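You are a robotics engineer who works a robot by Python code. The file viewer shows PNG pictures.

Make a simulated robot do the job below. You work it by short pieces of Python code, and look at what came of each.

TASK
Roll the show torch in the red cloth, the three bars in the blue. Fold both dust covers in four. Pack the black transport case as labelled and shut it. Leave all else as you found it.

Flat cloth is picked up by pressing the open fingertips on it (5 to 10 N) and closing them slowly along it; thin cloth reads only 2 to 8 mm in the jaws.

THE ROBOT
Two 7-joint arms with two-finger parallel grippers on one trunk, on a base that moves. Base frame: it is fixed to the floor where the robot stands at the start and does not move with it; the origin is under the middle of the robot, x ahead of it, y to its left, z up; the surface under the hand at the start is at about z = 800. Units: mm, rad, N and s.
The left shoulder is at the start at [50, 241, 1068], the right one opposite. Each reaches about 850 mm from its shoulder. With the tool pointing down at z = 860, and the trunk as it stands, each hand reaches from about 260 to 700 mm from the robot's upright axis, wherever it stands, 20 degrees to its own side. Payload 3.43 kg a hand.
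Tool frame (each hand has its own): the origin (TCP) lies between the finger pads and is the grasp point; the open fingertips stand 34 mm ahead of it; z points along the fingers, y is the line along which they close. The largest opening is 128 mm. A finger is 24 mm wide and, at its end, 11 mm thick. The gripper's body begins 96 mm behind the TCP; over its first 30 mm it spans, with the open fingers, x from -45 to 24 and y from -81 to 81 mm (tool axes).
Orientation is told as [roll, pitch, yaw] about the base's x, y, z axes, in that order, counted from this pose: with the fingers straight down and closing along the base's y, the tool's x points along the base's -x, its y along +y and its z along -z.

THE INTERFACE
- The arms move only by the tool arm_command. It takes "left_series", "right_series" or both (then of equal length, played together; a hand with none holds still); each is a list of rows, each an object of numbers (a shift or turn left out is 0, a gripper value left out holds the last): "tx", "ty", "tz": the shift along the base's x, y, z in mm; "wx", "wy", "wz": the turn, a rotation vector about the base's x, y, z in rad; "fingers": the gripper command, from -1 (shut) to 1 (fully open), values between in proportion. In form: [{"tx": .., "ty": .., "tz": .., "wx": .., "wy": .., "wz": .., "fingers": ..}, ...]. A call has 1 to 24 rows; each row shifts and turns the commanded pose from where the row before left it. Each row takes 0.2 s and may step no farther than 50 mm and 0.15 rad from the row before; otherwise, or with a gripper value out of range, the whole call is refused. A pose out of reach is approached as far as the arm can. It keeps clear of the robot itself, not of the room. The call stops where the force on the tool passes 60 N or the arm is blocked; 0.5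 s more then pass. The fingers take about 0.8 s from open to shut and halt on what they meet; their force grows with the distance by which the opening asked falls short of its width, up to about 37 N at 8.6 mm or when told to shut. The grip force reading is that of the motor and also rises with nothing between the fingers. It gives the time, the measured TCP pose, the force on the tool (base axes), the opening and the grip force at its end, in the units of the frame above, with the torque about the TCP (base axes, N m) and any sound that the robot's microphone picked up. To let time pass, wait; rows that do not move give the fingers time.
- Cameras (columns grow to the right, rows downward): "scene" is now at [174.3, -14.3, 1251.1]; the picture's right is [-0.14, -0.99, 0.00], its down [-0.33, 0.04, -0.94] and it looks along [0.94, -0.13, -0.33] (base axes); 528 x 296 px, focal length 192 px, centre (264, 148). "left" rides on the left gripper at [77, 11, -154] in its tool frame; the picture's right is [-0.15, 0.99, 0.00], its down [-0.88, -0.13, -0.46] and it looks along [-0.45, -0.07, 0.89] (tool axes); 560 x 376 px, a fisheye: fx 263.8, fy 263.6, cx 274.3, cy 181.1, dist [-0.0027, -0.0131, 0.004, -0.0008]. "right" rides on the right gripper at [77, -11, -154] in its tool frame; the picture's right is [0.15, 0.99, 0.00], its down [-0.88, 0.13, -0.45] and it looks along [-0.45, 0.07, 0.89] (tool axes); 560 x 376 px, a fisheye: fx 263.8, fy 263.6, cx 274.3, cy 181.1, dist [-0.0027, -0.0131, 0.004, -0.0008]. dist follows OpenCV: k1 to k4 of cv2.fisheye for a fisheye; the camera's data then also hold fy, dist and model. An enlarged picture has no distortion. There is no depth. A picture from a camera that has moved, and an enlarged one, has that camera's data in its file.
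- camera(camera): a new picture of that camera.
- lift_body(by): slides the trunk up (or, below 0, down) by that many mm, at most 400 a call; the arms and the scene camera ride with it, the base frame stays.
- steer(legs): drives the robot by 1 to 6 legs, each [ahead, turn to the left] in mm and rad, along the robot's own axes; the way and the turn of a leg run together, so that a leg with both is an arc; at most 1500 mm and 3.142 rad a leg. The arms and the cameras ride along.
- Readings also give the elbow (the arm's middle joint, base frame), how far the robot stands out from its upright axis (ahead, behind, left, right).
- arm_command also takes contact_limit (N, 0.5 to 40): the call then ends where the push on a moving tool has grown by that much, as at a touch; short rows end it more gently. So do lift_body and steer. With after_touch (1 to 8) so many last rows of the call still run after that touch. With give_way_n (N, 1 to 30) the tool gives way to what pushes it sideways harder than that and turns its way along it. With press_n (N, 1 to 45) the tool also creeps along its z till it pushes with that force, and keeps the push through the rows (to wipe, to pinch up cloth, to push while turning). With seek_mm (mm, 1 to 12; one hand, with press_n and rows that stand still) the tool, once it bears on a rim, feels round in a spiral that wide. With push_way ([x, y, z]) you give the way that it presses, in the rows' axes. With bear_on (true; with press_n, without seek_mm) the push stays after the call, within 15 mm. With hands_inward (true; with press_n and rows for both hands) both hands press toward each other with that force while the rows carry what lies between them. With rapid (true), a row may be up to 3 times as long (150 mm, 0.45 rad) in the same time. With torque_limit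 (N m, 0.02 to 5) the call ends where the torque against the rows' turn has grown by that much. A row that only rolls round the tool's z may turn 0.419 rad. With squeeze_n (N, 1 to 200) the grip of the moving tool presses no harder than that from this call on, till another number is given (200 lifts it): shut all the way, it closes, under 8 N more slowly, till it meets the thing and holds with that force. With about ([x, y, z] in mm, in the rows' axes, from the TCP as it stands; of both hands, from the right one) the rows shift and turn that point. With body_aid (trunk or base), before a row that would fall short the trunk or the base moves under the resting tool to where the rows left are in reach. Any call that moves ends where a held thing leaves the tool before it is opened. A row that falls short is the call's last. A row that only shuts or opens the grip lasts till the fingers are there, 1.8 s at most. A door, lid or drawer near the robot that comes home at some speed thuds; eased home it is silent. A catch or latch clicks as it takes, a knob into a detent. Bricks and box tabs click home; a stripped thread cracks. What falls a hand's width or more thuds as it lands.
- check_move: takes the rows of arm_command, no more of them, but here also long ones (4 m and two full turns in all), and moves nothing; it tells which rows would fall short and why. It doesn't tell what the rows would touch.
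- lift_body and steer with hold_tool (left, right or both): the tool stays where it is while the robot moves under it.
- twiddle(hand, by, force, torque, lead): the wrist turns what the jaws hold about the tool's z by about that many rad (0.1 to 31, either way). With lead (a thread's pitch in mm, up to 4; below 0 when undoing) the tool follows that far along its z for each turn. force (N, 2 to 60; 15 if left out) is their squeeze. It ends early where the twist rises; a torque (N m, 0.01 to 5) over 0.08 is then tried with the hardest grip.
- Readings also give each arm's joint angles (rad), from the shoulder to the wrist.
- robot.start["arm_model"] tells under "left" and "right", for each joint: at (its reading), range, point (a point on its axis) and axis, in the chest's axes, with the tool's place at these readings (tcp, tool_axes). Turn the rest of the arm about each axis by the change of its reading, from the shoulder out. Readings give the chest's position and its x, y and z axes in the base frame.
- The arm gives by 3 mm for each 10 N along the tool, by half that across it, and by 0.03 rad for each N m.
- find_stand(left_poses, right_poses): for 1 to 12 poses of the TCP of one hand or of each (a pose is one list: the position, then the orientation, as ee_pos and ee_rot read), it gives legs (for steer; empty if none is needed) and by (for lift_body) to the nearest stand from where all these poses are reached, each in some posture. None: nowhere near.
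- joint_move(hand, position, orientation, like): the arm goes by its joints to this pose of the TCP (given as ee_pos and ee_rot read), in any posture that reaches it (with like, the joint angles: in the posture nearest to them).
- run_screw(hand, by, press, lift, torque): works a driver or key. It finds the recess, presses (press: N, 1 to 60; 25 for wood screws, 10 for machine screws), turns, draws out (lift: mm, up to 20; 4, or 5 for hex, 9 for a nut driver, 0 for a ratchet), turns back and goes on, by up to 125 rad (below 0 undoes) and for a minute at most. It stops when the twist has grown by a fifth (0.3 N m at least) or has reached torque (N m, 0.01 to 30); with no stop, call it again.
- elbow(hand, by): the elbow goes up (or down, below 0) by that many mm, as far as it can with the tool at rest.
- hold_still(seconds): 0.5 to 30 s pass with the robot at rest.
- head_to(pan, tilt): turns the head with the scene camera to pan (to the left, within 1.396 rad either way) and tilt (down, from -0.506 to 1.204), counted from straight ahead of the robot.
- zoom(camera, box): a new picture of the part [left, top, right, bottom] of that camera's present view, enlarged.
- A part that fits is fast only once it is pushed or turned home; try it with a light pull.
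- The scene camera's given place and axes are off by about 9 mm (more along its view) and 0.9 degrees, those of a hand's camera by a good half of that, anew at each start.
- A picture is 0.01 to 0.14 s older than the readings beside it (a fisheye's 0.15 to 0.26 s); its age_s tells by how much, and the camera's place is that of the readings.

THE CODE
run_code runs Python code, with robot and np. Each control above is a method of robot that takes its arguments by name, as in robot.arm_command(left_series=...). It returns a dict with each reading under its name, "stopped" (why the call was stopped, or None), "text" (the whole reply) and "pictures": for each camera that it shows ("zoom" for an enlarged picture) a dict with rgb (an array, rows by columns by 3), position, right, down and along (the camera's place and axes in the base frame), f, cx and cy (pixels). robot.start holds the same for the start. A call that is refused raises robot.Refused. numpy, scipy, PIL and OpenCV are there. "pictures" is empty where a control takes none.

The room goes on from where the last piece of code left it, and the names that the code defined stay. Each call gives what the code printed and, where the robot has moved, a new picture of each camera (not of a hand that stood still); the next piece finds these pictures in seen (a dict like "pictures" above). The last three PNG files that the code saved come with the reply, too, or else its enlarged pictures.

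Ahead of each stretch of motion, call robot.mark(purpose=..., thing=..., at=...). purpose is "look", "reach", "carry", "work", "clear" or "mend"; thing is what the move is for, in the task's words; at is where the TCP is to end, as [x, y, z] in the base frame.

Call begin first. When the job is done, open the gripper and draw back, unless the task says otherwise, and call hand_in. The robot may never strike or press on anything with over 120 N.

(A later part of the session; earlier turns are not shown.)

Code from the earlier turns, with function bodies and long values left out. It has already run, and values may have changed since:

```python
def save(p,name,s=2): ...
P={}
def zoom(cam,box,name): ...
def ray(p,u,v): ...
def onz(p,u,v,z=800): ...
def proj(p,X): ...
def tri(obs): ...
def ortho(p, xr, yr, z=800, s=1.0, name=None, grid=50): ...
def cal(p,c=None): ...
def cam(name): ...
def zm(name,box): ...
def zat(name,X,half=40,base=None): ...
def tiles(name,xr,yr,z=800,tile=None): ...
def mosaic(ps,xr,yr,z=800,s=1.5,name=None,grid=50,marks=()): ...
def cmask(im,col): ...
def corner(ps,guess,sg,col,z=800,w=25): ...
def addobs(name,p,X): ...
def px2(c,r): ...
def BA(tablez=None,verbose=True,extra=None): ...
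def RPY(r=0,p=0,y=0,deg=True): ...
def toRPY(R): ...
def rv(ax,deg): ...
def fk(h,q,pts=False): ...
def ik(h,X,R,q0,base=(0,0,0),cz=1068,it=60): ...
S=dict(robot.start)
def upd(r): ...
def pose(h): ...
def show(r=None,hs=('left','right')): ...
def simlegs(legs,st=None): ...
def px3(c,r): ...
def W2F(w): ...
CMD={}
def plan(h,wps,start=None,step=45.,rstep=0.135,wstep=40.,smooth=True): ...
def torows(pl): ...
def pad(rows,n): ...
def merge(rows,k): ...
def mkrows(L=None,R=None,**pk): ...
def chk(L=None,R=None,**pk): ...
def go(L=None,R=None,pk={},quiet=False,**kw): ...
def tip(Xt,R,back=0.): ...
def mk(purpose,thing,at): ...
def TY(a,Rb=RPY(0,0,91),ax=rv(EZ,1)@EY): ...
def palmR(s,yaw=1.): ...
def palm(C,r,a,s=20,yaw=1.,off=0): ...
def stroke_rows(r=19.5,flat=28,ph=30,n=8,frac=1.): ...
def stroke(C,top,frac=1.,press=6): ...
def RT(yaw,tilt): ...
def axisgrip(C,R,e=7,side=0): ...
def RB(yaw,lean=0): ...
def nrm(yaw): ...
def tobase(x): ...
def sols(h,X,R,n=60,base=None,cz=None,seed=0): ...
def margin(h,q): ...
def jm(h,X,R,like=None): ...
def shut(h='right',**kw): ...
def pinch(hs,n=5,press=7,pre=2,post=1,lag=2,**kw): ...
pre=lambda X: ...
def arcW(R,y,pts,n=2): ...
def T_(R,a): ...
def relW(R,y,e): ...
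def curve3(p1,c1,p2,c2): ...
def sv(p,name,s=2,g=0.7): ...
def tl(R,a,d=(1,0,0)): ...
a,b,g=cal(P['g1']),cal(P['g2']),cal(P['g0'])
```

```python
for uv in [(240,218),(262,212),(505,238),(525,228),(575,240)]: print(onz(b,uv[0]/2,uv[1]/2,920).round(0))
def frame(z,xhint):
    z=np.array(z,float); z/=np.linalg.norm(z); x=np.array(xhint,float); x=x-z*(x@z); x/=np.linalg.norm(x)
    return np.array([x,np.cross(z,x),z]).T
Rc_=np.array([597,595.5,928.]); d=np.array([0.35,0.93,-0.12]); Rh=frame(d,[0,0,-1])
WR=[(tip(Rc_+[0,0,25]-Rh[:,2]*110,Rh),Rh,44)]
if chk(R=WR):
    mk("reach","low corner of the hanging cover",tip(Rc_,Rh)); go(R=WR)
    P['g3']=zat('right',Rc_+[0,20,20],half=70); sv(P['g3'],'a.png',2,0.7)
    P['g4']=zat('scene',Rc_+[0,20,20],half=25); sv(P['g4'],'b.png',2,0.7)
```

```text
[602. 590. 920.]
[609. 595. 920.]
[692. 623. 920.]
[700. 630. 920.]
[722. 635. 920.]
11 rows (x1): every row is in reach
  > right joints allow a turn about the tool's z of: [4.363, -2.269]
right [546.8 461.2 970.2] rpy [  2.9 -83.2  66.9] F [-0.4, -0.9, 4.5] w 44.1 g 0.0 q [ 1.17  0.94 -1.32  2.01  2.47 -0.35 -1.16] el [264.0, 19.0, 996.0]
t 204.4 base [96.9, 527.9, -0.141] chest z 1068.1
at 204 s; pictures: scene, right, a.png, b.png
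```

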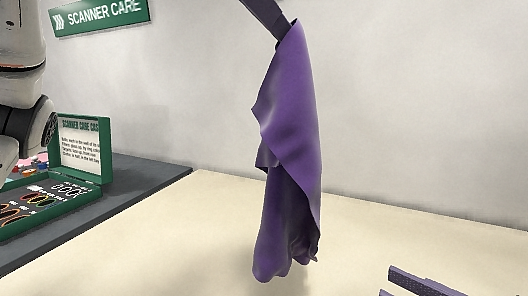

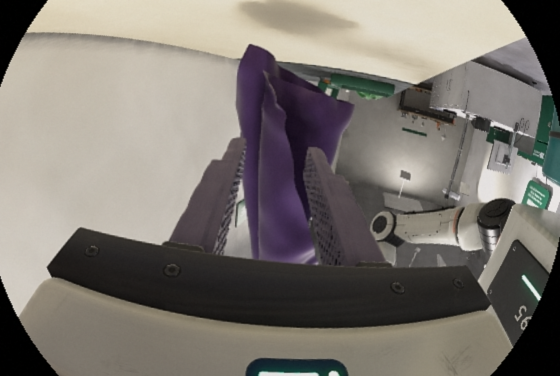

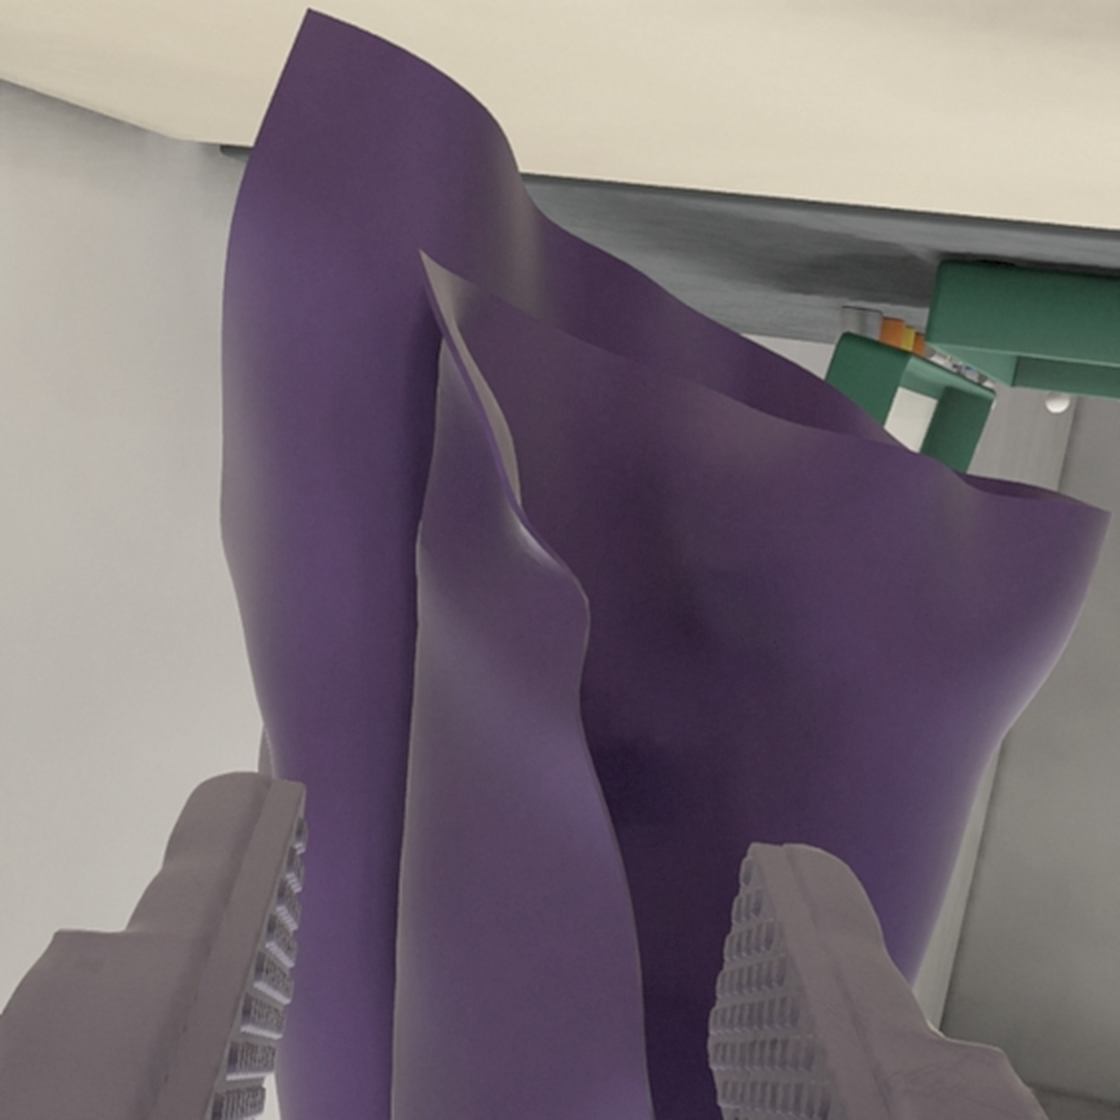

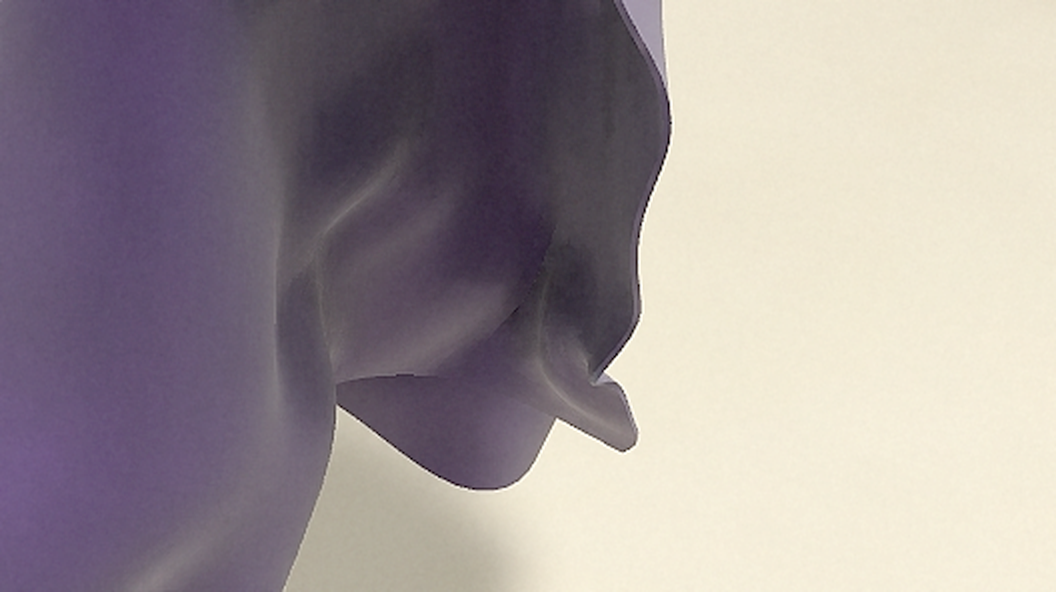

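```python
a,b=cal(P['g4']),cal(P['g3'])
print('tip',tri([(a,312,225),(b,210,125)]))
print('side edge')
for X,e in curve3(b,np.array([(450,340),(490,430),(520,510),(560,565),(587,610),(580,700),(620,850),(645,1050)])/2,a,np.array([(624,450),(636,435),(620,385),(597,380),(638,315),(637,250),(668,130),(660,80),(620,0)])/2): print(X.round(1),e)
print('bottom edge')
for X,e in curve3(a,np.array([(590,434),(556,417),(500,392),(430,377),(345,382)])/2,b,np.array([(420,250),(470,285),(560,330),(680,375),(780,420),(880,440),(965,475),(1110,512)])/2): print(X.round(1),e)
```

```text
tip (array([621.44510369, 599.3670942 , 896.67655711]), [0.8, 0.8])
side edge
[613.6 597.6 908.3] [0.0, 0.0]
[605.2 596.5 920.2] [0.0, 0.0]
[599.1 597.7 931.1] [0.0, 0.0]
[591.2 596.6 938.2] [0.0, 0.0]
[585.8 596.3 944.1] [0.0, 0.0]
[585.4 598.  958.1] [0.1, 0.1]
[574.7 595.9 979.7] [0.0, 0.0]
[ 564.9  593.8 1010.6] [0.0, 0.0]
bottom edge
[623.6 605.6 896. ] [0.4, 0.4]
[625.9 612.  895.3] [0.0, 0.0]
[626.2 622.5 896.3] [0.0, 0.0]
[621.4 634.7 899.3] [0.1, 0.1]
[610.1 648.1 903.3] [0.1, 0.1]
at 204 s; pictures: none, as the robot has not moved
```

```python
u=np.array([-0.55,-0.08,0.83]); v=np.array([0.22,0.97,-0.12]); Rh=frame(v,-u); E=np.array([613.4,598.3,908.5])
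WR=[(tip(E-Rh[:,2]*30,Rh),Rh,40,4),(tip(E+Rh[:,2]*24,Rh),Rh,40,3)]
def close(h,n=5,**kw):
    "shut without waiting row by row"
    r=upd(robot.arm_command(**{h+'_series':[dict(fingers=-1)]},**kw)); CMD[h]=0; show(r,[h]); return S[h+'_width']
if chk(R=WR):
    mk("reach","low corner of the hanging cover",WR[-1][0]); go(R=WR)
    sv(zm('right',[200,80,350,230]),'c.png',1,0.7)
    close('right')
    sv(zm('right',[200,80,350,230]),'a.png',1,0.7); sv(zat('scene',E+[0,10,10],half=25),'b.png',2,0.7)
```

```text
8 rows (x1): every row is in reach
  > right joints allow a turn about the tool's z of: [5.061, -1.396]
right [611.1 588.2 909.4] rpy [-77.5 -56.5 156.6] F [-1.3, -2.2, 5.5] w 39.9 g 0.0 q [ 1.03  0.4  -1.21  1.52  2.24 -0.52 -1.75] el [351.0, 143.0, 922.0]
t 206.5 base [97.0, 527.9, -0.141] chest z 1067.7
  > right joints allow a turn about the tool's z of: [5.061, -1.396]
right [611.  588.  909.8] rpy [-77.5 -56.5 156.5] F [-1.6, -2.0, 5.3] w 1.9 g 37.3 q [ 1.03  0.4  -1.21  1.52  2.24 -0.52 -1.75] el [351.0, 143.0, 922.0]
t 207.6 base [97.0, 527.9, -0.141] chest z 1067.7
at 208 s; pictures: scene, right, c.png, a.png, b.png
```

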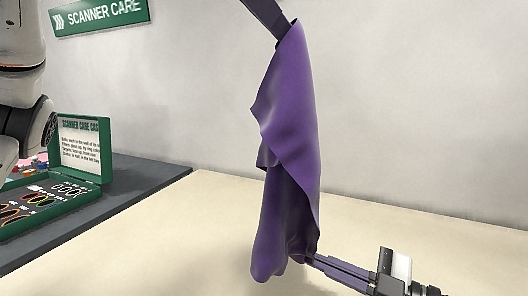

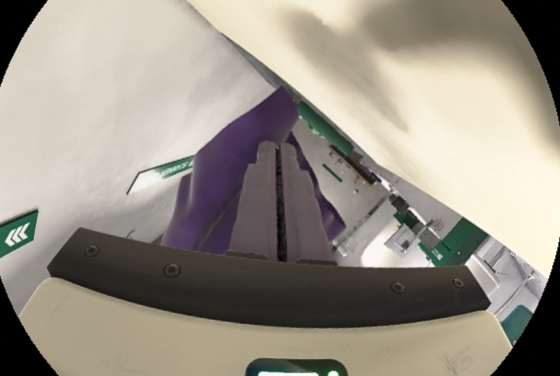

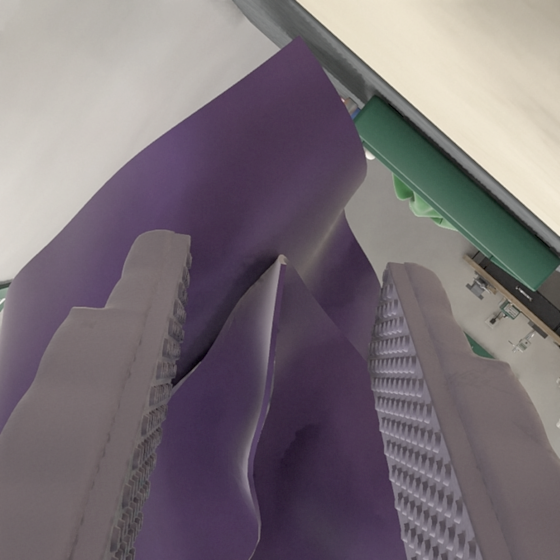

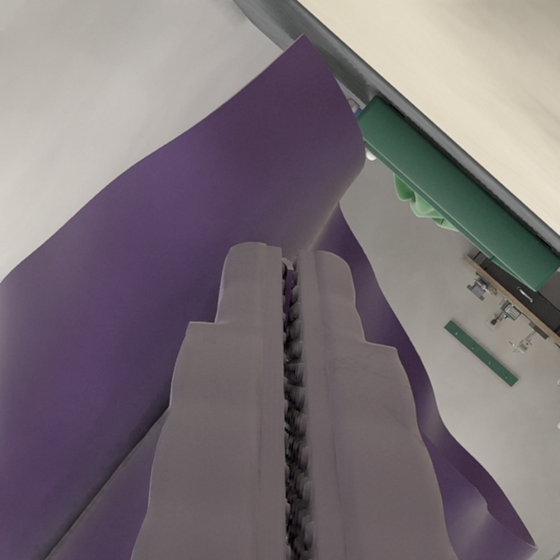

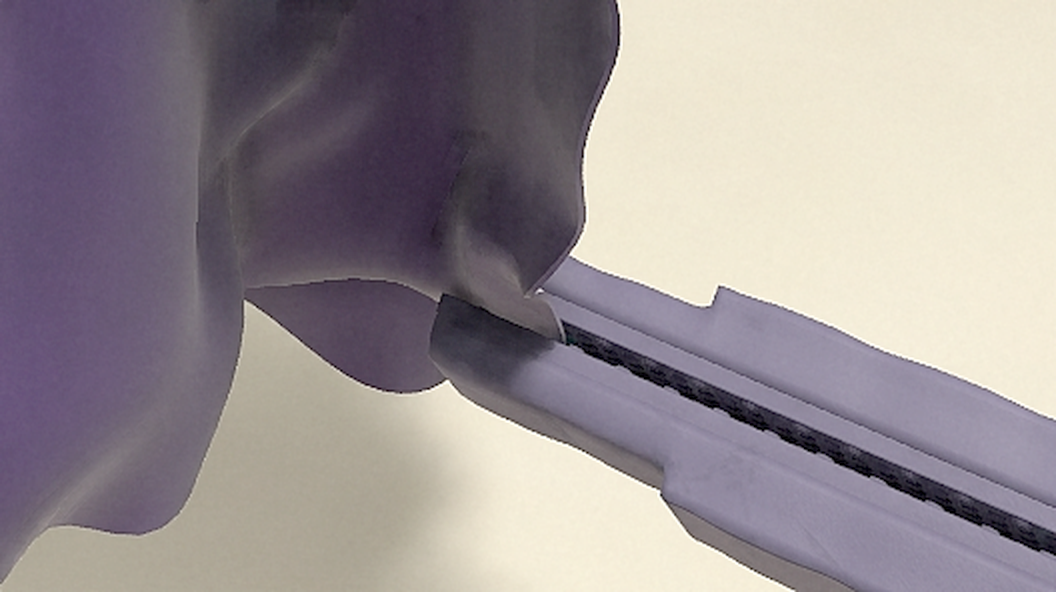

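```python
print(pose('left')[1].round(2)); print(pose('right')[1].round(2))
Rt=frame([0.55,0.68,-0.48],[0.1,-0.5,-0.8]); Rl=frame([0.55,-0.75,-0.35],[0,0.2,-1])
WR=[(tip([600,560,1080],Rt),frame([0.35,0.88,-0.3],[0.35,-0.3,-0.8]),0,7),(tip([580,570,1335],Rt),Rt,0,8)]
WL=[(tip([590,790,1220],Rl),frame([0.8,-0.45,-0.37],[-0.2,0.3,-0.9]),0,7),(tip([590,760,1020],Rl),Rl,0,8)]
if chk(L=WL,R=WR):
    mk("carry","dust cover, hung from one corner",WR[-1][0]); go(L=WL,R=WR)
    sv(cam('scene'),'a.png',2,0.85)
```

```text
[[-0.13  0.44  0.89]
 [ 0.63  0.73 -0.26]
 [-0.76  0.53 -0.37]]
[[ 0.51 -0.83  0.22]
 [-0.22  0.13  0.97]
 [-0.83 -0.54 -0.12]]
15 rows (x1): every row is in reach
  > left joints allow a turn about the tool's z of: [2.269, -4.189]
  > right joints allow a turn about the tool's z of: [3.491, -2.793]
left [ 571.4  785.4 1032.7] rpy [ 16.5 -68.6 -71.6] F [-0.4, 0.7, 0.3] w 2.3 g 7.3 q [ 1.76  1.82 -1.56  2.1   2.38 -0.74 -0.9 ] el [165.0, 1069.0, 1057.0]
right [ 560.5  547.6 1350.8] rpy [-37.8 -52.7  95.2] F [1.0, -0.9, 2.5] w 1.9 g 36.9 q [ 2.53  0.32 -1.64  1.25  2.33 -0.98 -0.34] el [273.0, 179.0, 1313.0]
t 211.6 base [96.9, 527.9, -0.141] chest z 1067.5
at 212 s; pictures: scene, right, left, a.png
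```

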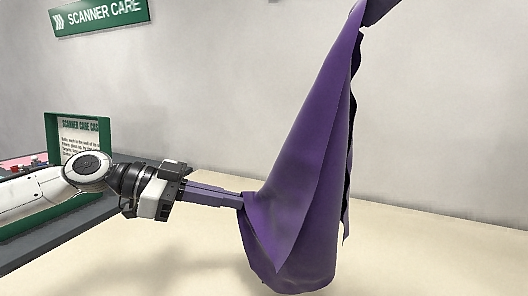

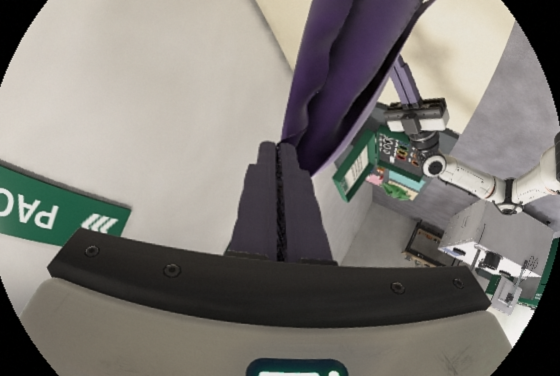

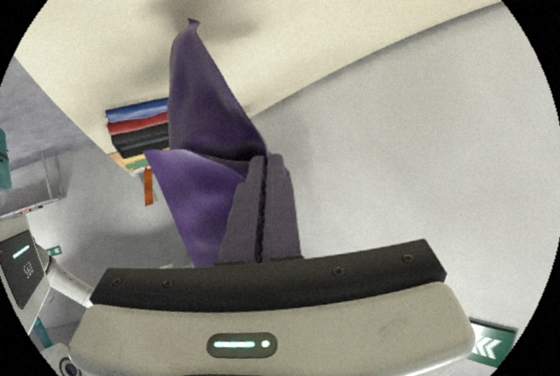

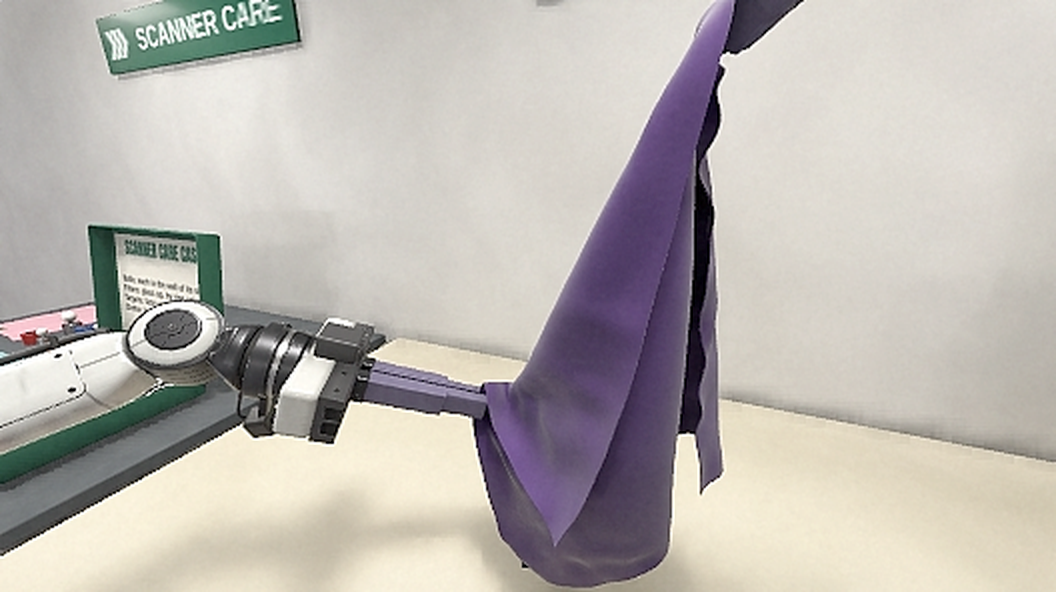

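```python
X=pose('left')[0]
mk("clear","dust cover",X-Rl[:,2]*50)
go(L=[(X-Rl[:,2]*2,Rl,40,3),(X-Rl[:,2]*50+[-20,0,-25],Rl,44,3)],quiet=True)
r=upd(robot.hold_still(seconds=2.0)); show(r)
P['g0']=cam('scene'); sv(P['g0'],'a.png',2,0.85)
P['g2']=zm('left',[90,0,330,200]); sv(P['g2'],'c.png',2,0.7)
P['g1']=zm('scene',[240,170,400,296]); sv(P['g1'],'b.png',2,0.7)
```

```text
left [ 523.9  823.2 1025.3] rpy [ 17.5 -68.4 -72.4] F [0.4, 0.1, 0.3] w 44.5 g 0.0 q [ 1.79  2.02 -1.57  2.15  2.46 -0.87 -1.03] el [105.0, 1060.0, 1043.0]
right [ 560.8  547.4 1350.6] rpy [-37.9 -52.8  95.4] F [-0.2, -0.8, 3.1] w 1.9 g 37.0 q [ 2.53  0.32 -1.64  1.25  2.33 -0.97 -0.34] el [273.0, 178.0, 1313.0]
t 215.8 base [97.0, 527.9, -0.141] chest z 1067.5
at 217 s; pictures: scene, left, a.png, c.png, b.png
```

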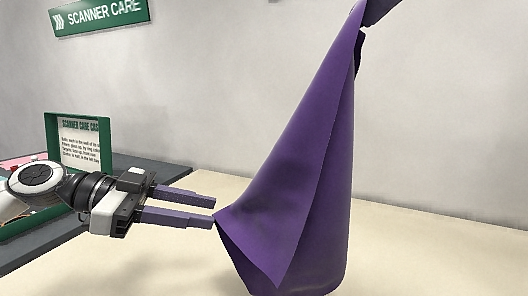

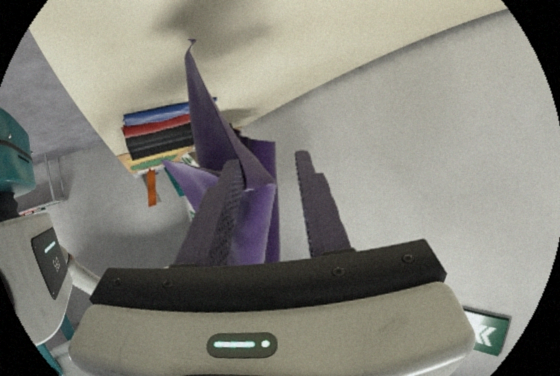

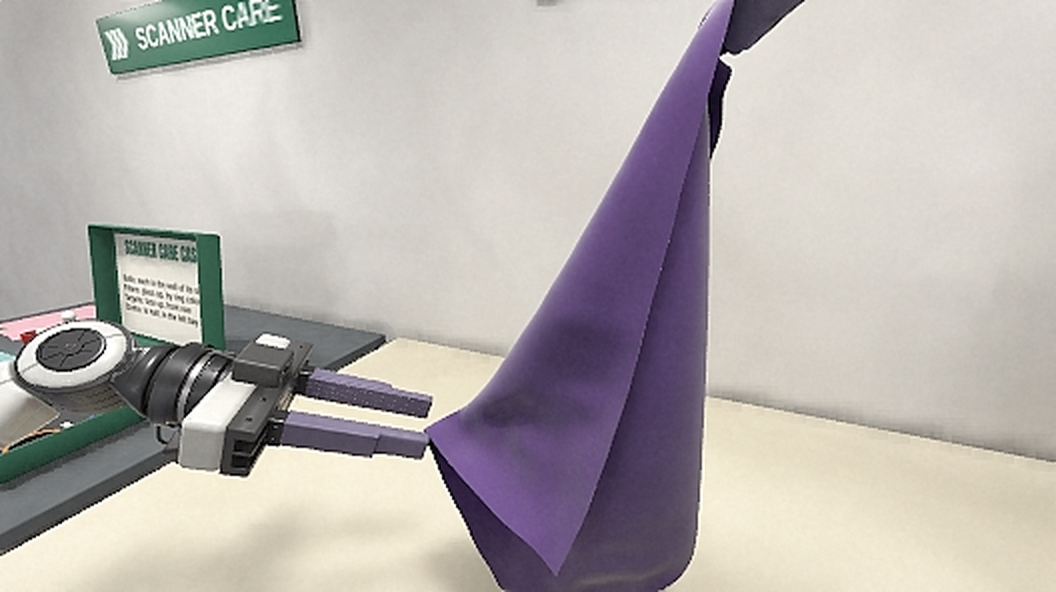

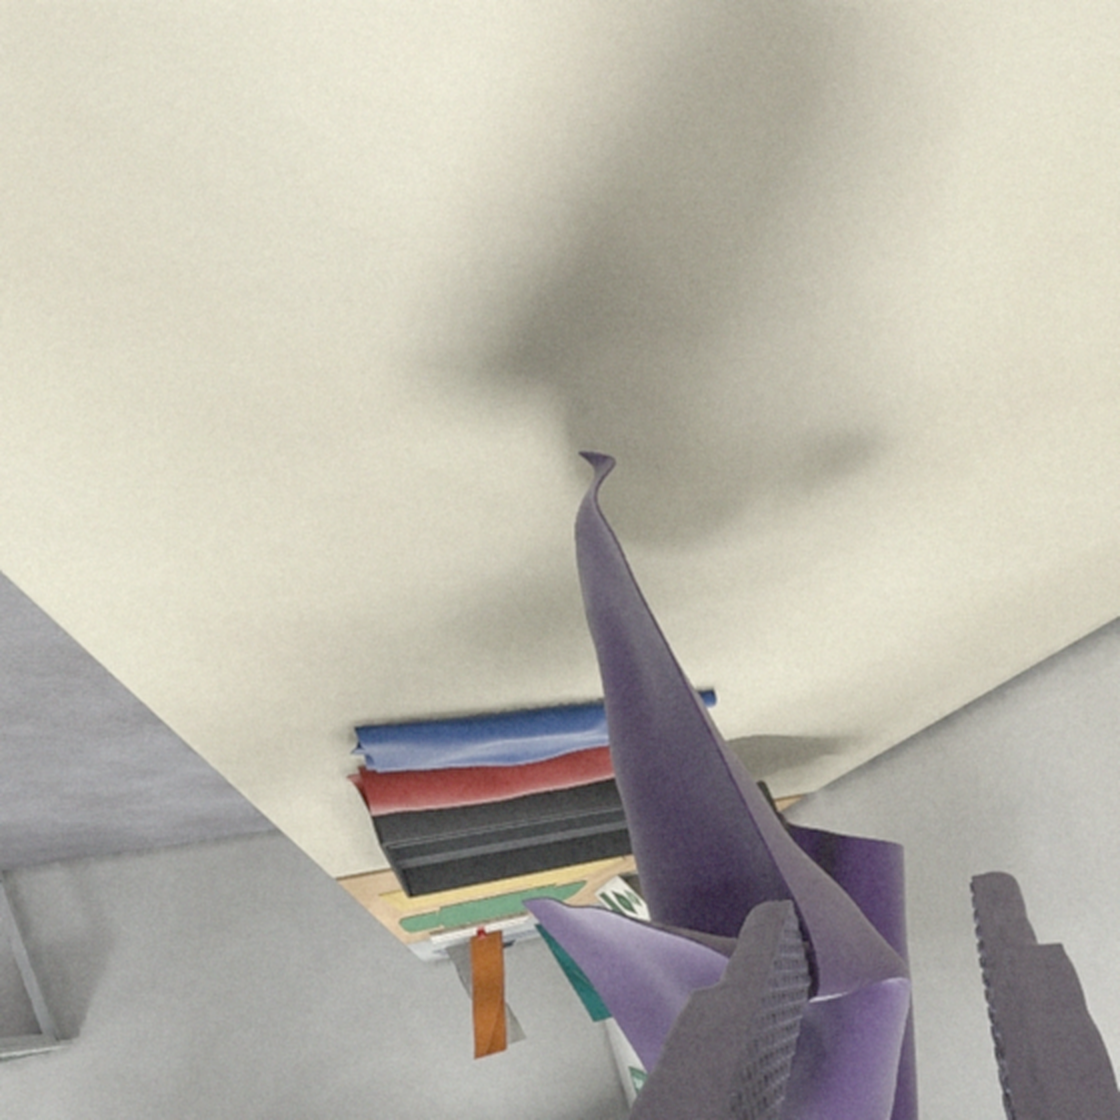

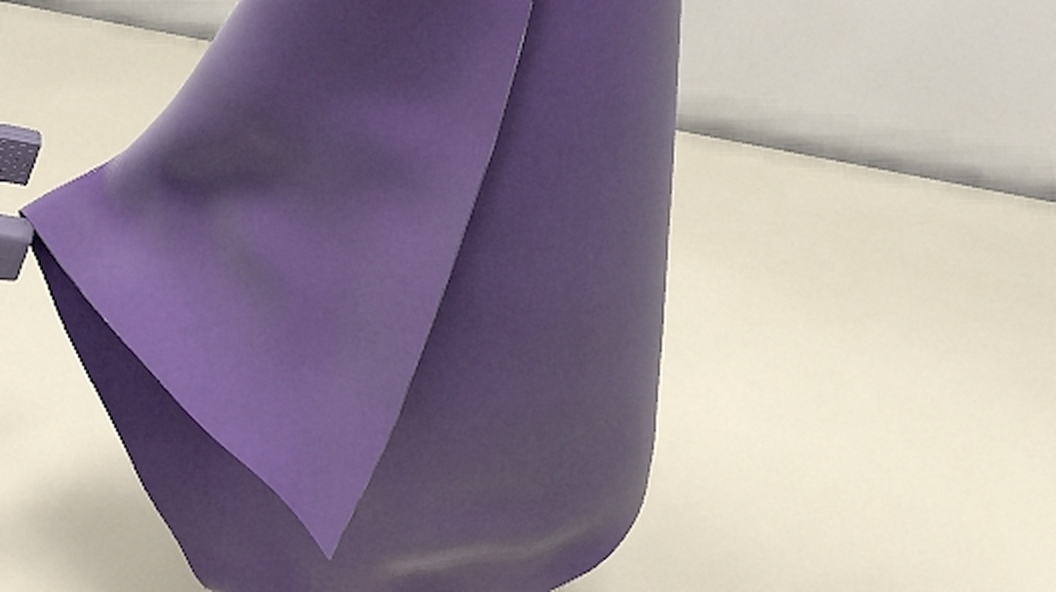

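```python
sv(zm('scene',[185,195,245,229]),'a.png',2,0.7)
sv(zm('left',[210,140,310,240]),'b.png',2,0.7)
sv(cam('scene'),'c.png',1,0.85)
```

```text
at 220 s; pictures: a.png, b.png, c.png
```

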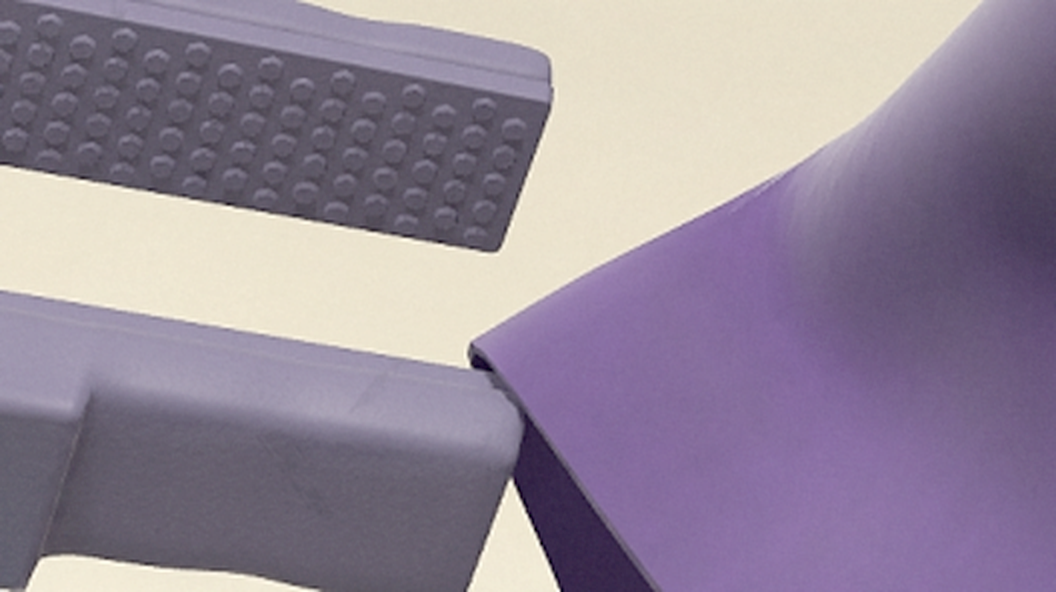

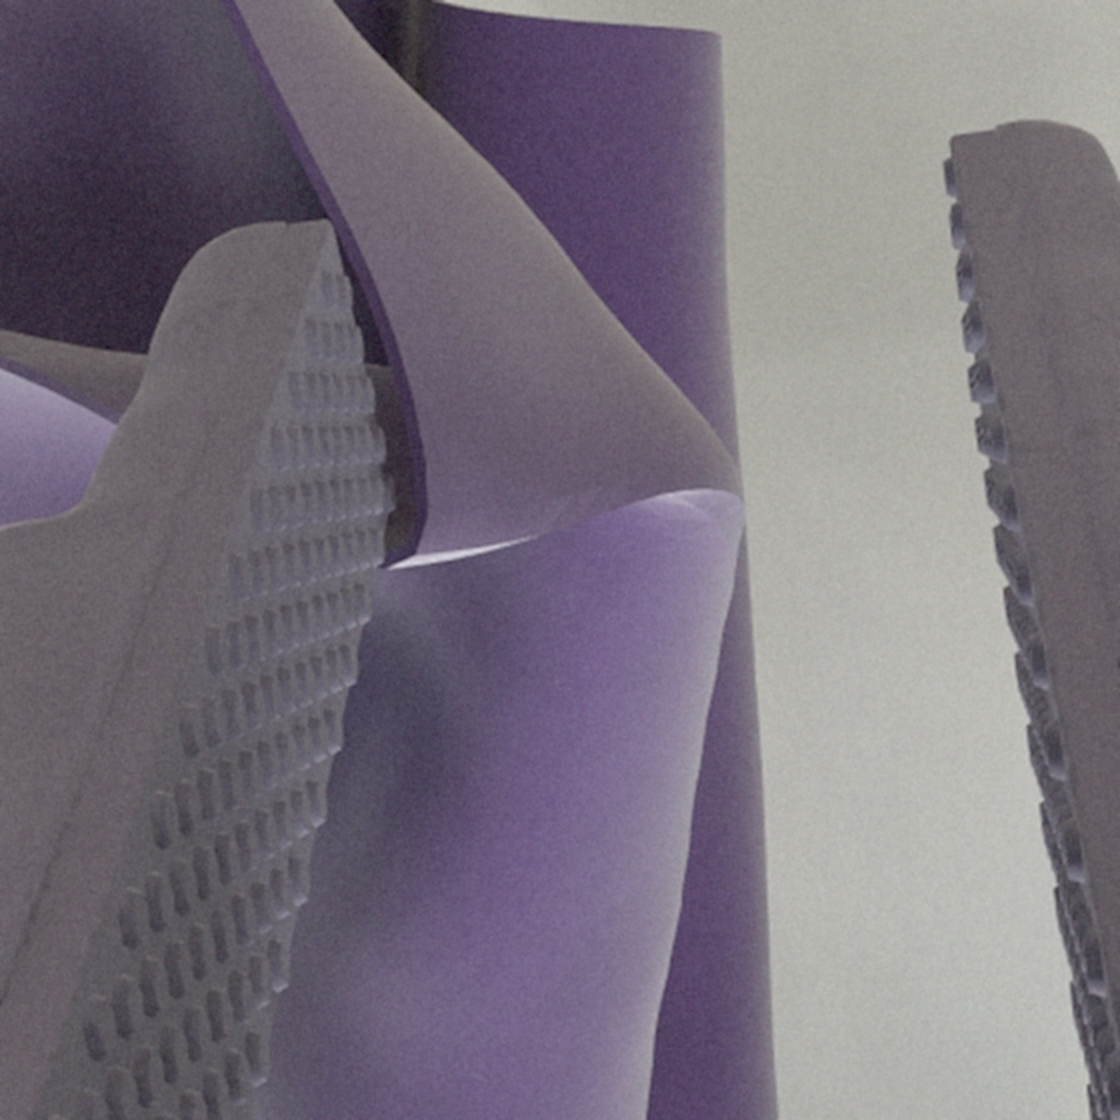

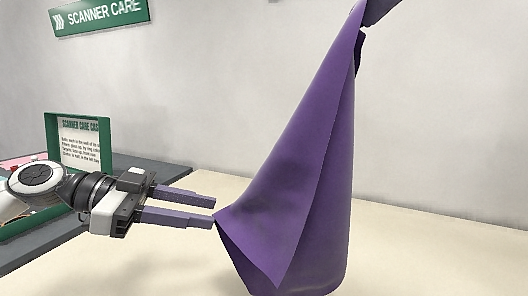

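```python
X=pose('left')[0]
mk("mend","dust cover clinging to the finger",X+[-30,45,-30])
go(L=[(X+[-30,45,-30],Rl,64,3)],quiet=True)
r=upd(robot.hold_still(seconds=1.5)); show(r)
P['g0']=cam('scene'); sv(P['g0'],'a.png',2,0.85)
```

```text
left [493.7 868.4 994.7] rpy [ 17.6 -68.4 -72.4] F [1.1, 0.2, -0.1] w 64.6 g 0.1 q [ 1.82  2.16 -1.66  2.09  2.52 -1.   -1.22] el [66.0, 1046.0, 1028.0]
right [ 560.8  547.4 1350.6] rpy [-37.9 -52.8  95.4] F [0.8, 0.2, 3.8] w 1.9 g 36.6 q [ 2.53  0.32 -1.64  1.25  2.33 -0.97 -0.34] el [273.0, 178.0, 1313.0]
t 222.9 base [97.0, 527.9, -0.141] chest z 1067.5
at 223 s; pictures: scene, left, a.png
```

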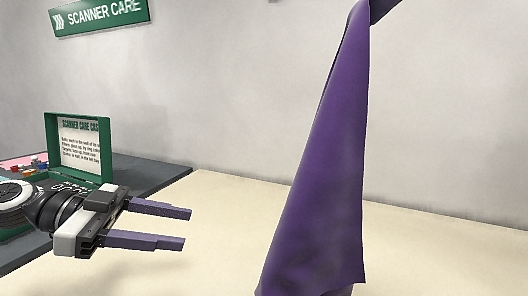

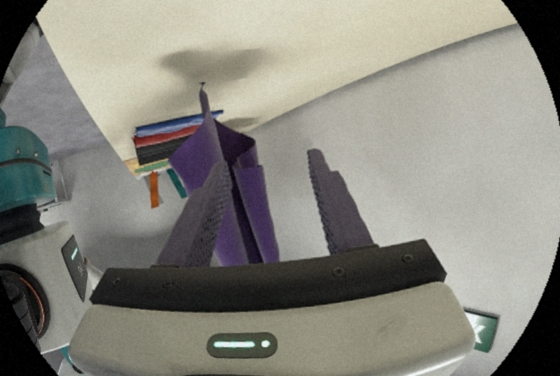

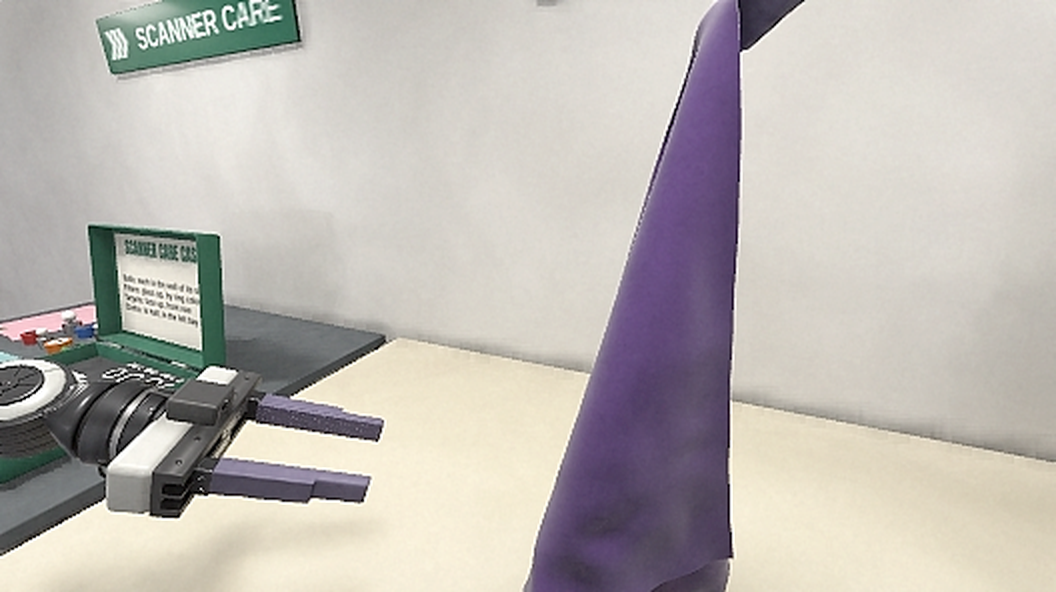

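```python
mk("look","side corner of the hanging dust cover",S['left_ee_pos'])
r=upd(robot.head_to(pan=0.4,tilt=0.65))
P['g0']=cam('scene'); sv(P['g0'],'a.png',2,0.85)
P['g2']=zm('left',[160,70,310,220]); sv(P['g2'],'c.png',2,0.7)
P['g1']=zat('scene',[570,600,950],half=60); sv(P['g1'],'b.png',2,0.7)
```

```text
at 226 s; pictures: scene, a.png, c.png, b.png
```

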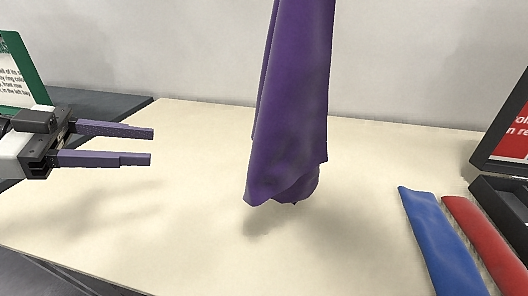

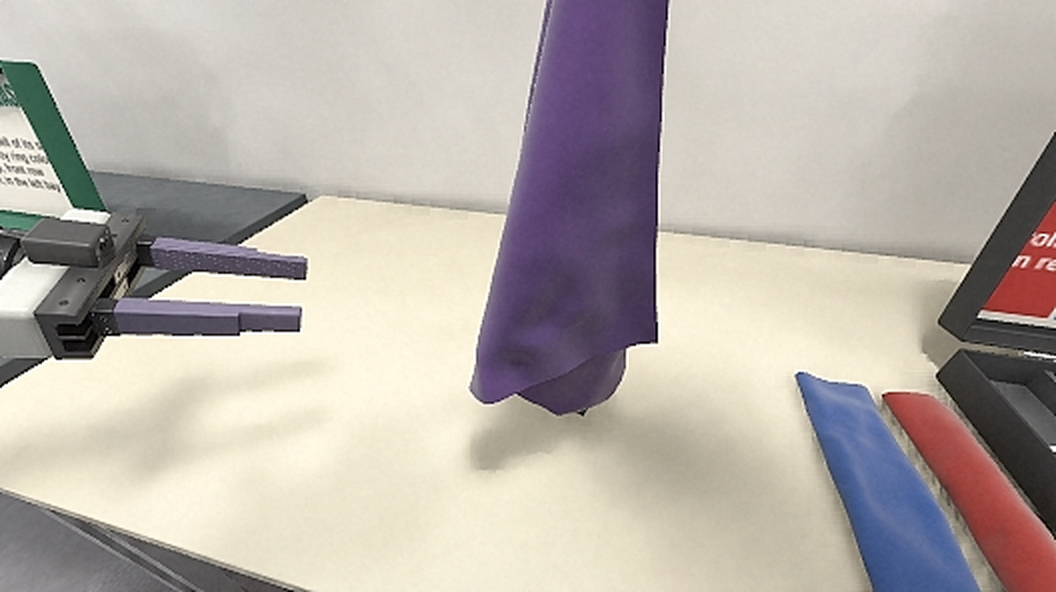

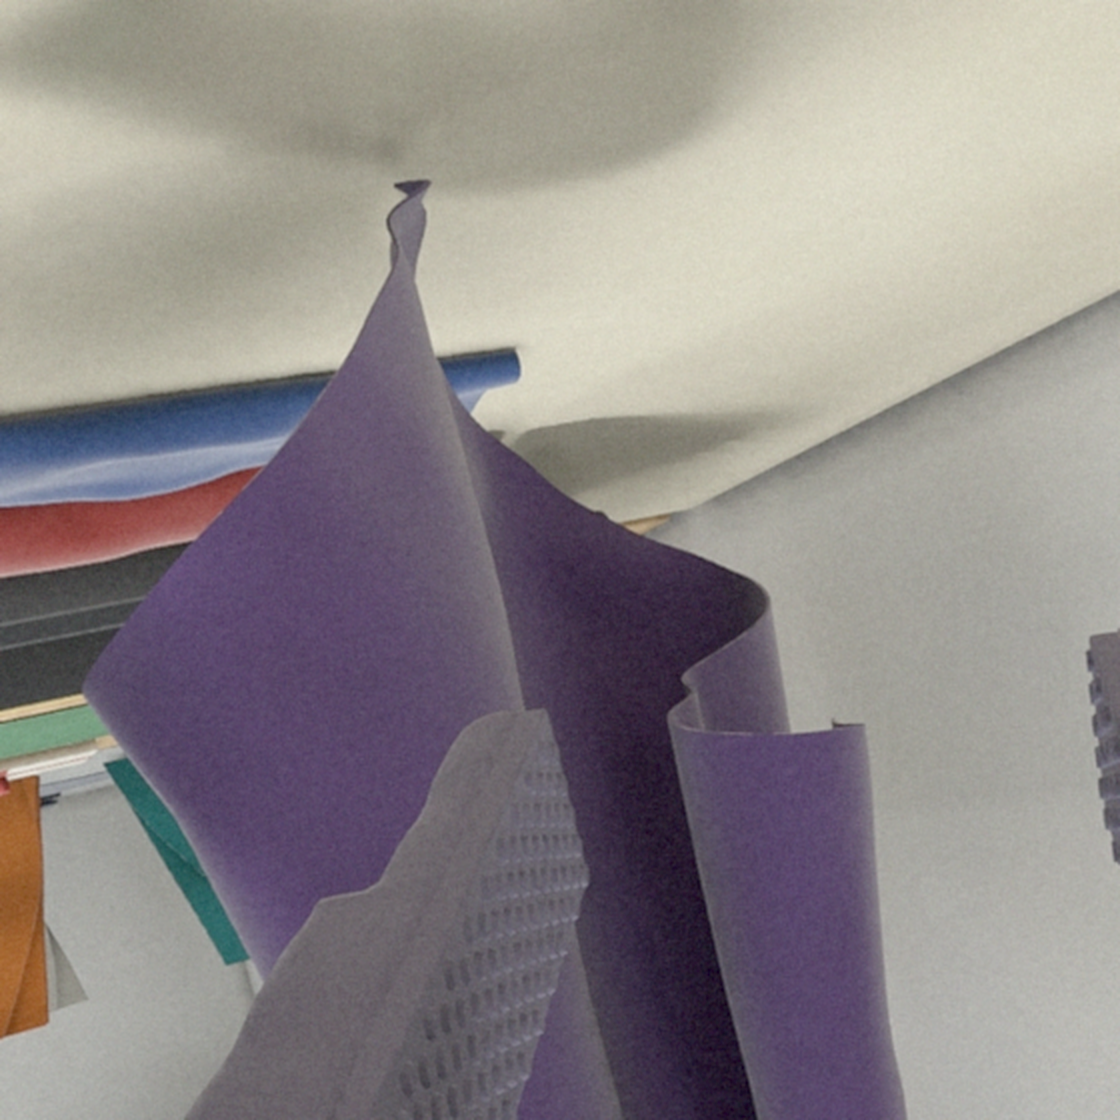

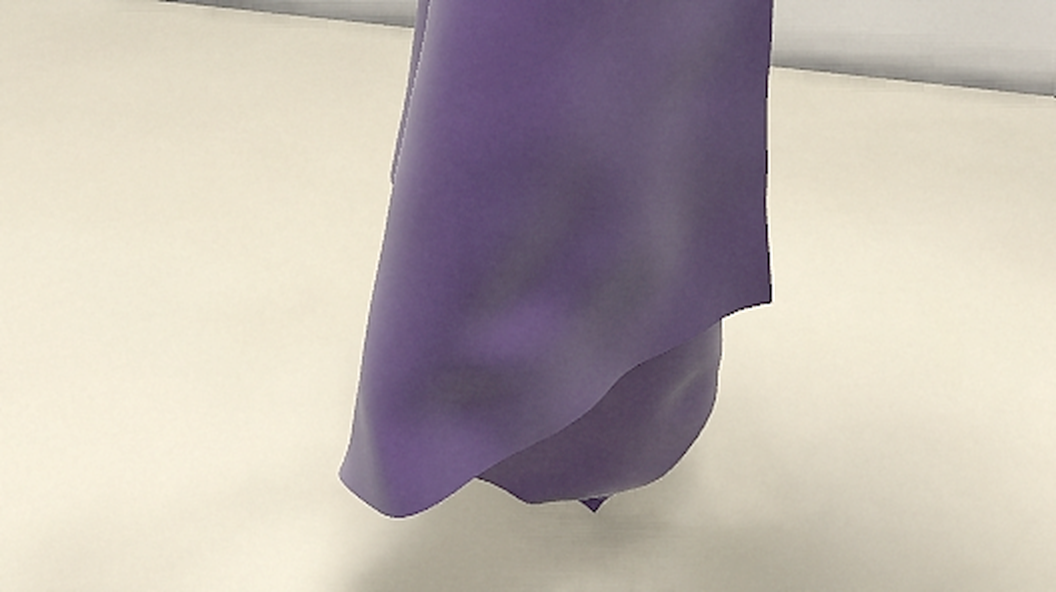

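```python
for yaw,tilt,az in [(55,55,-15),(60,60,-15),(65,60,-10),(75,60,0)]:
    Rn=tl(RPY(0,0,yaw),tilt,(np.cos(np.radians(az)),np.sin(np.radians(az)),0))
    WR=[(tip([580,500,1340],Rn),Rn,0,10)]
    print(yaw,tilt,az,Rn.T.round(2))
    if chk(R=WR): break
mk("carry","dust cover, turned to show its side corner",WR[-1][0]); go(R=WR,quiet=True)
r=upd(robot.hold_still(seconds=1.5)); show(r)
P['g0']=cam('scene'); sv(P['g0'],'a.png',2,0.85)
P['g2']=zm('left',[140,70,290,220]); sv(P['g2'],'c.png',2,0.7)
P['g1']=zat('scene',[570,520,950],half=60); sv(P['g1'],'b.png',2,0.7)
```

```text
55 55 -15 [[-0.43 -0.86 -0.28]
 [-0.43  0.47 -0.77]
 [ 0.79 -0.21 -0.57]]
10 rows (x1): every row is in reach
left [493.7 868.4 994.7] rpy [ 17.6 -68.4 -72.4] F [0.8, 0.6, -0.9] w 64.6 g 0.1 q [ 1.82  2.16 -1.66  2.09  2.52 -1.   -1.22] el [66.0, 1046.0, 1028.0]
right [ 552.8  507.6 1360.5] rpy [-53.  -16.4  62.7] F [-1.2, -1.0, 4.5] w 1.9 g 37.0 q [ 2.76 -0.15 -1.74  0.87  1.83 -1.66 -0.14] el [237.0, 332.0, 1348.0]
t 234.1 base [96.9, 527.9, -0.141] chest z 1067.5
at 236 s; pictures: scene, right, a.png, c.png, b.png
```

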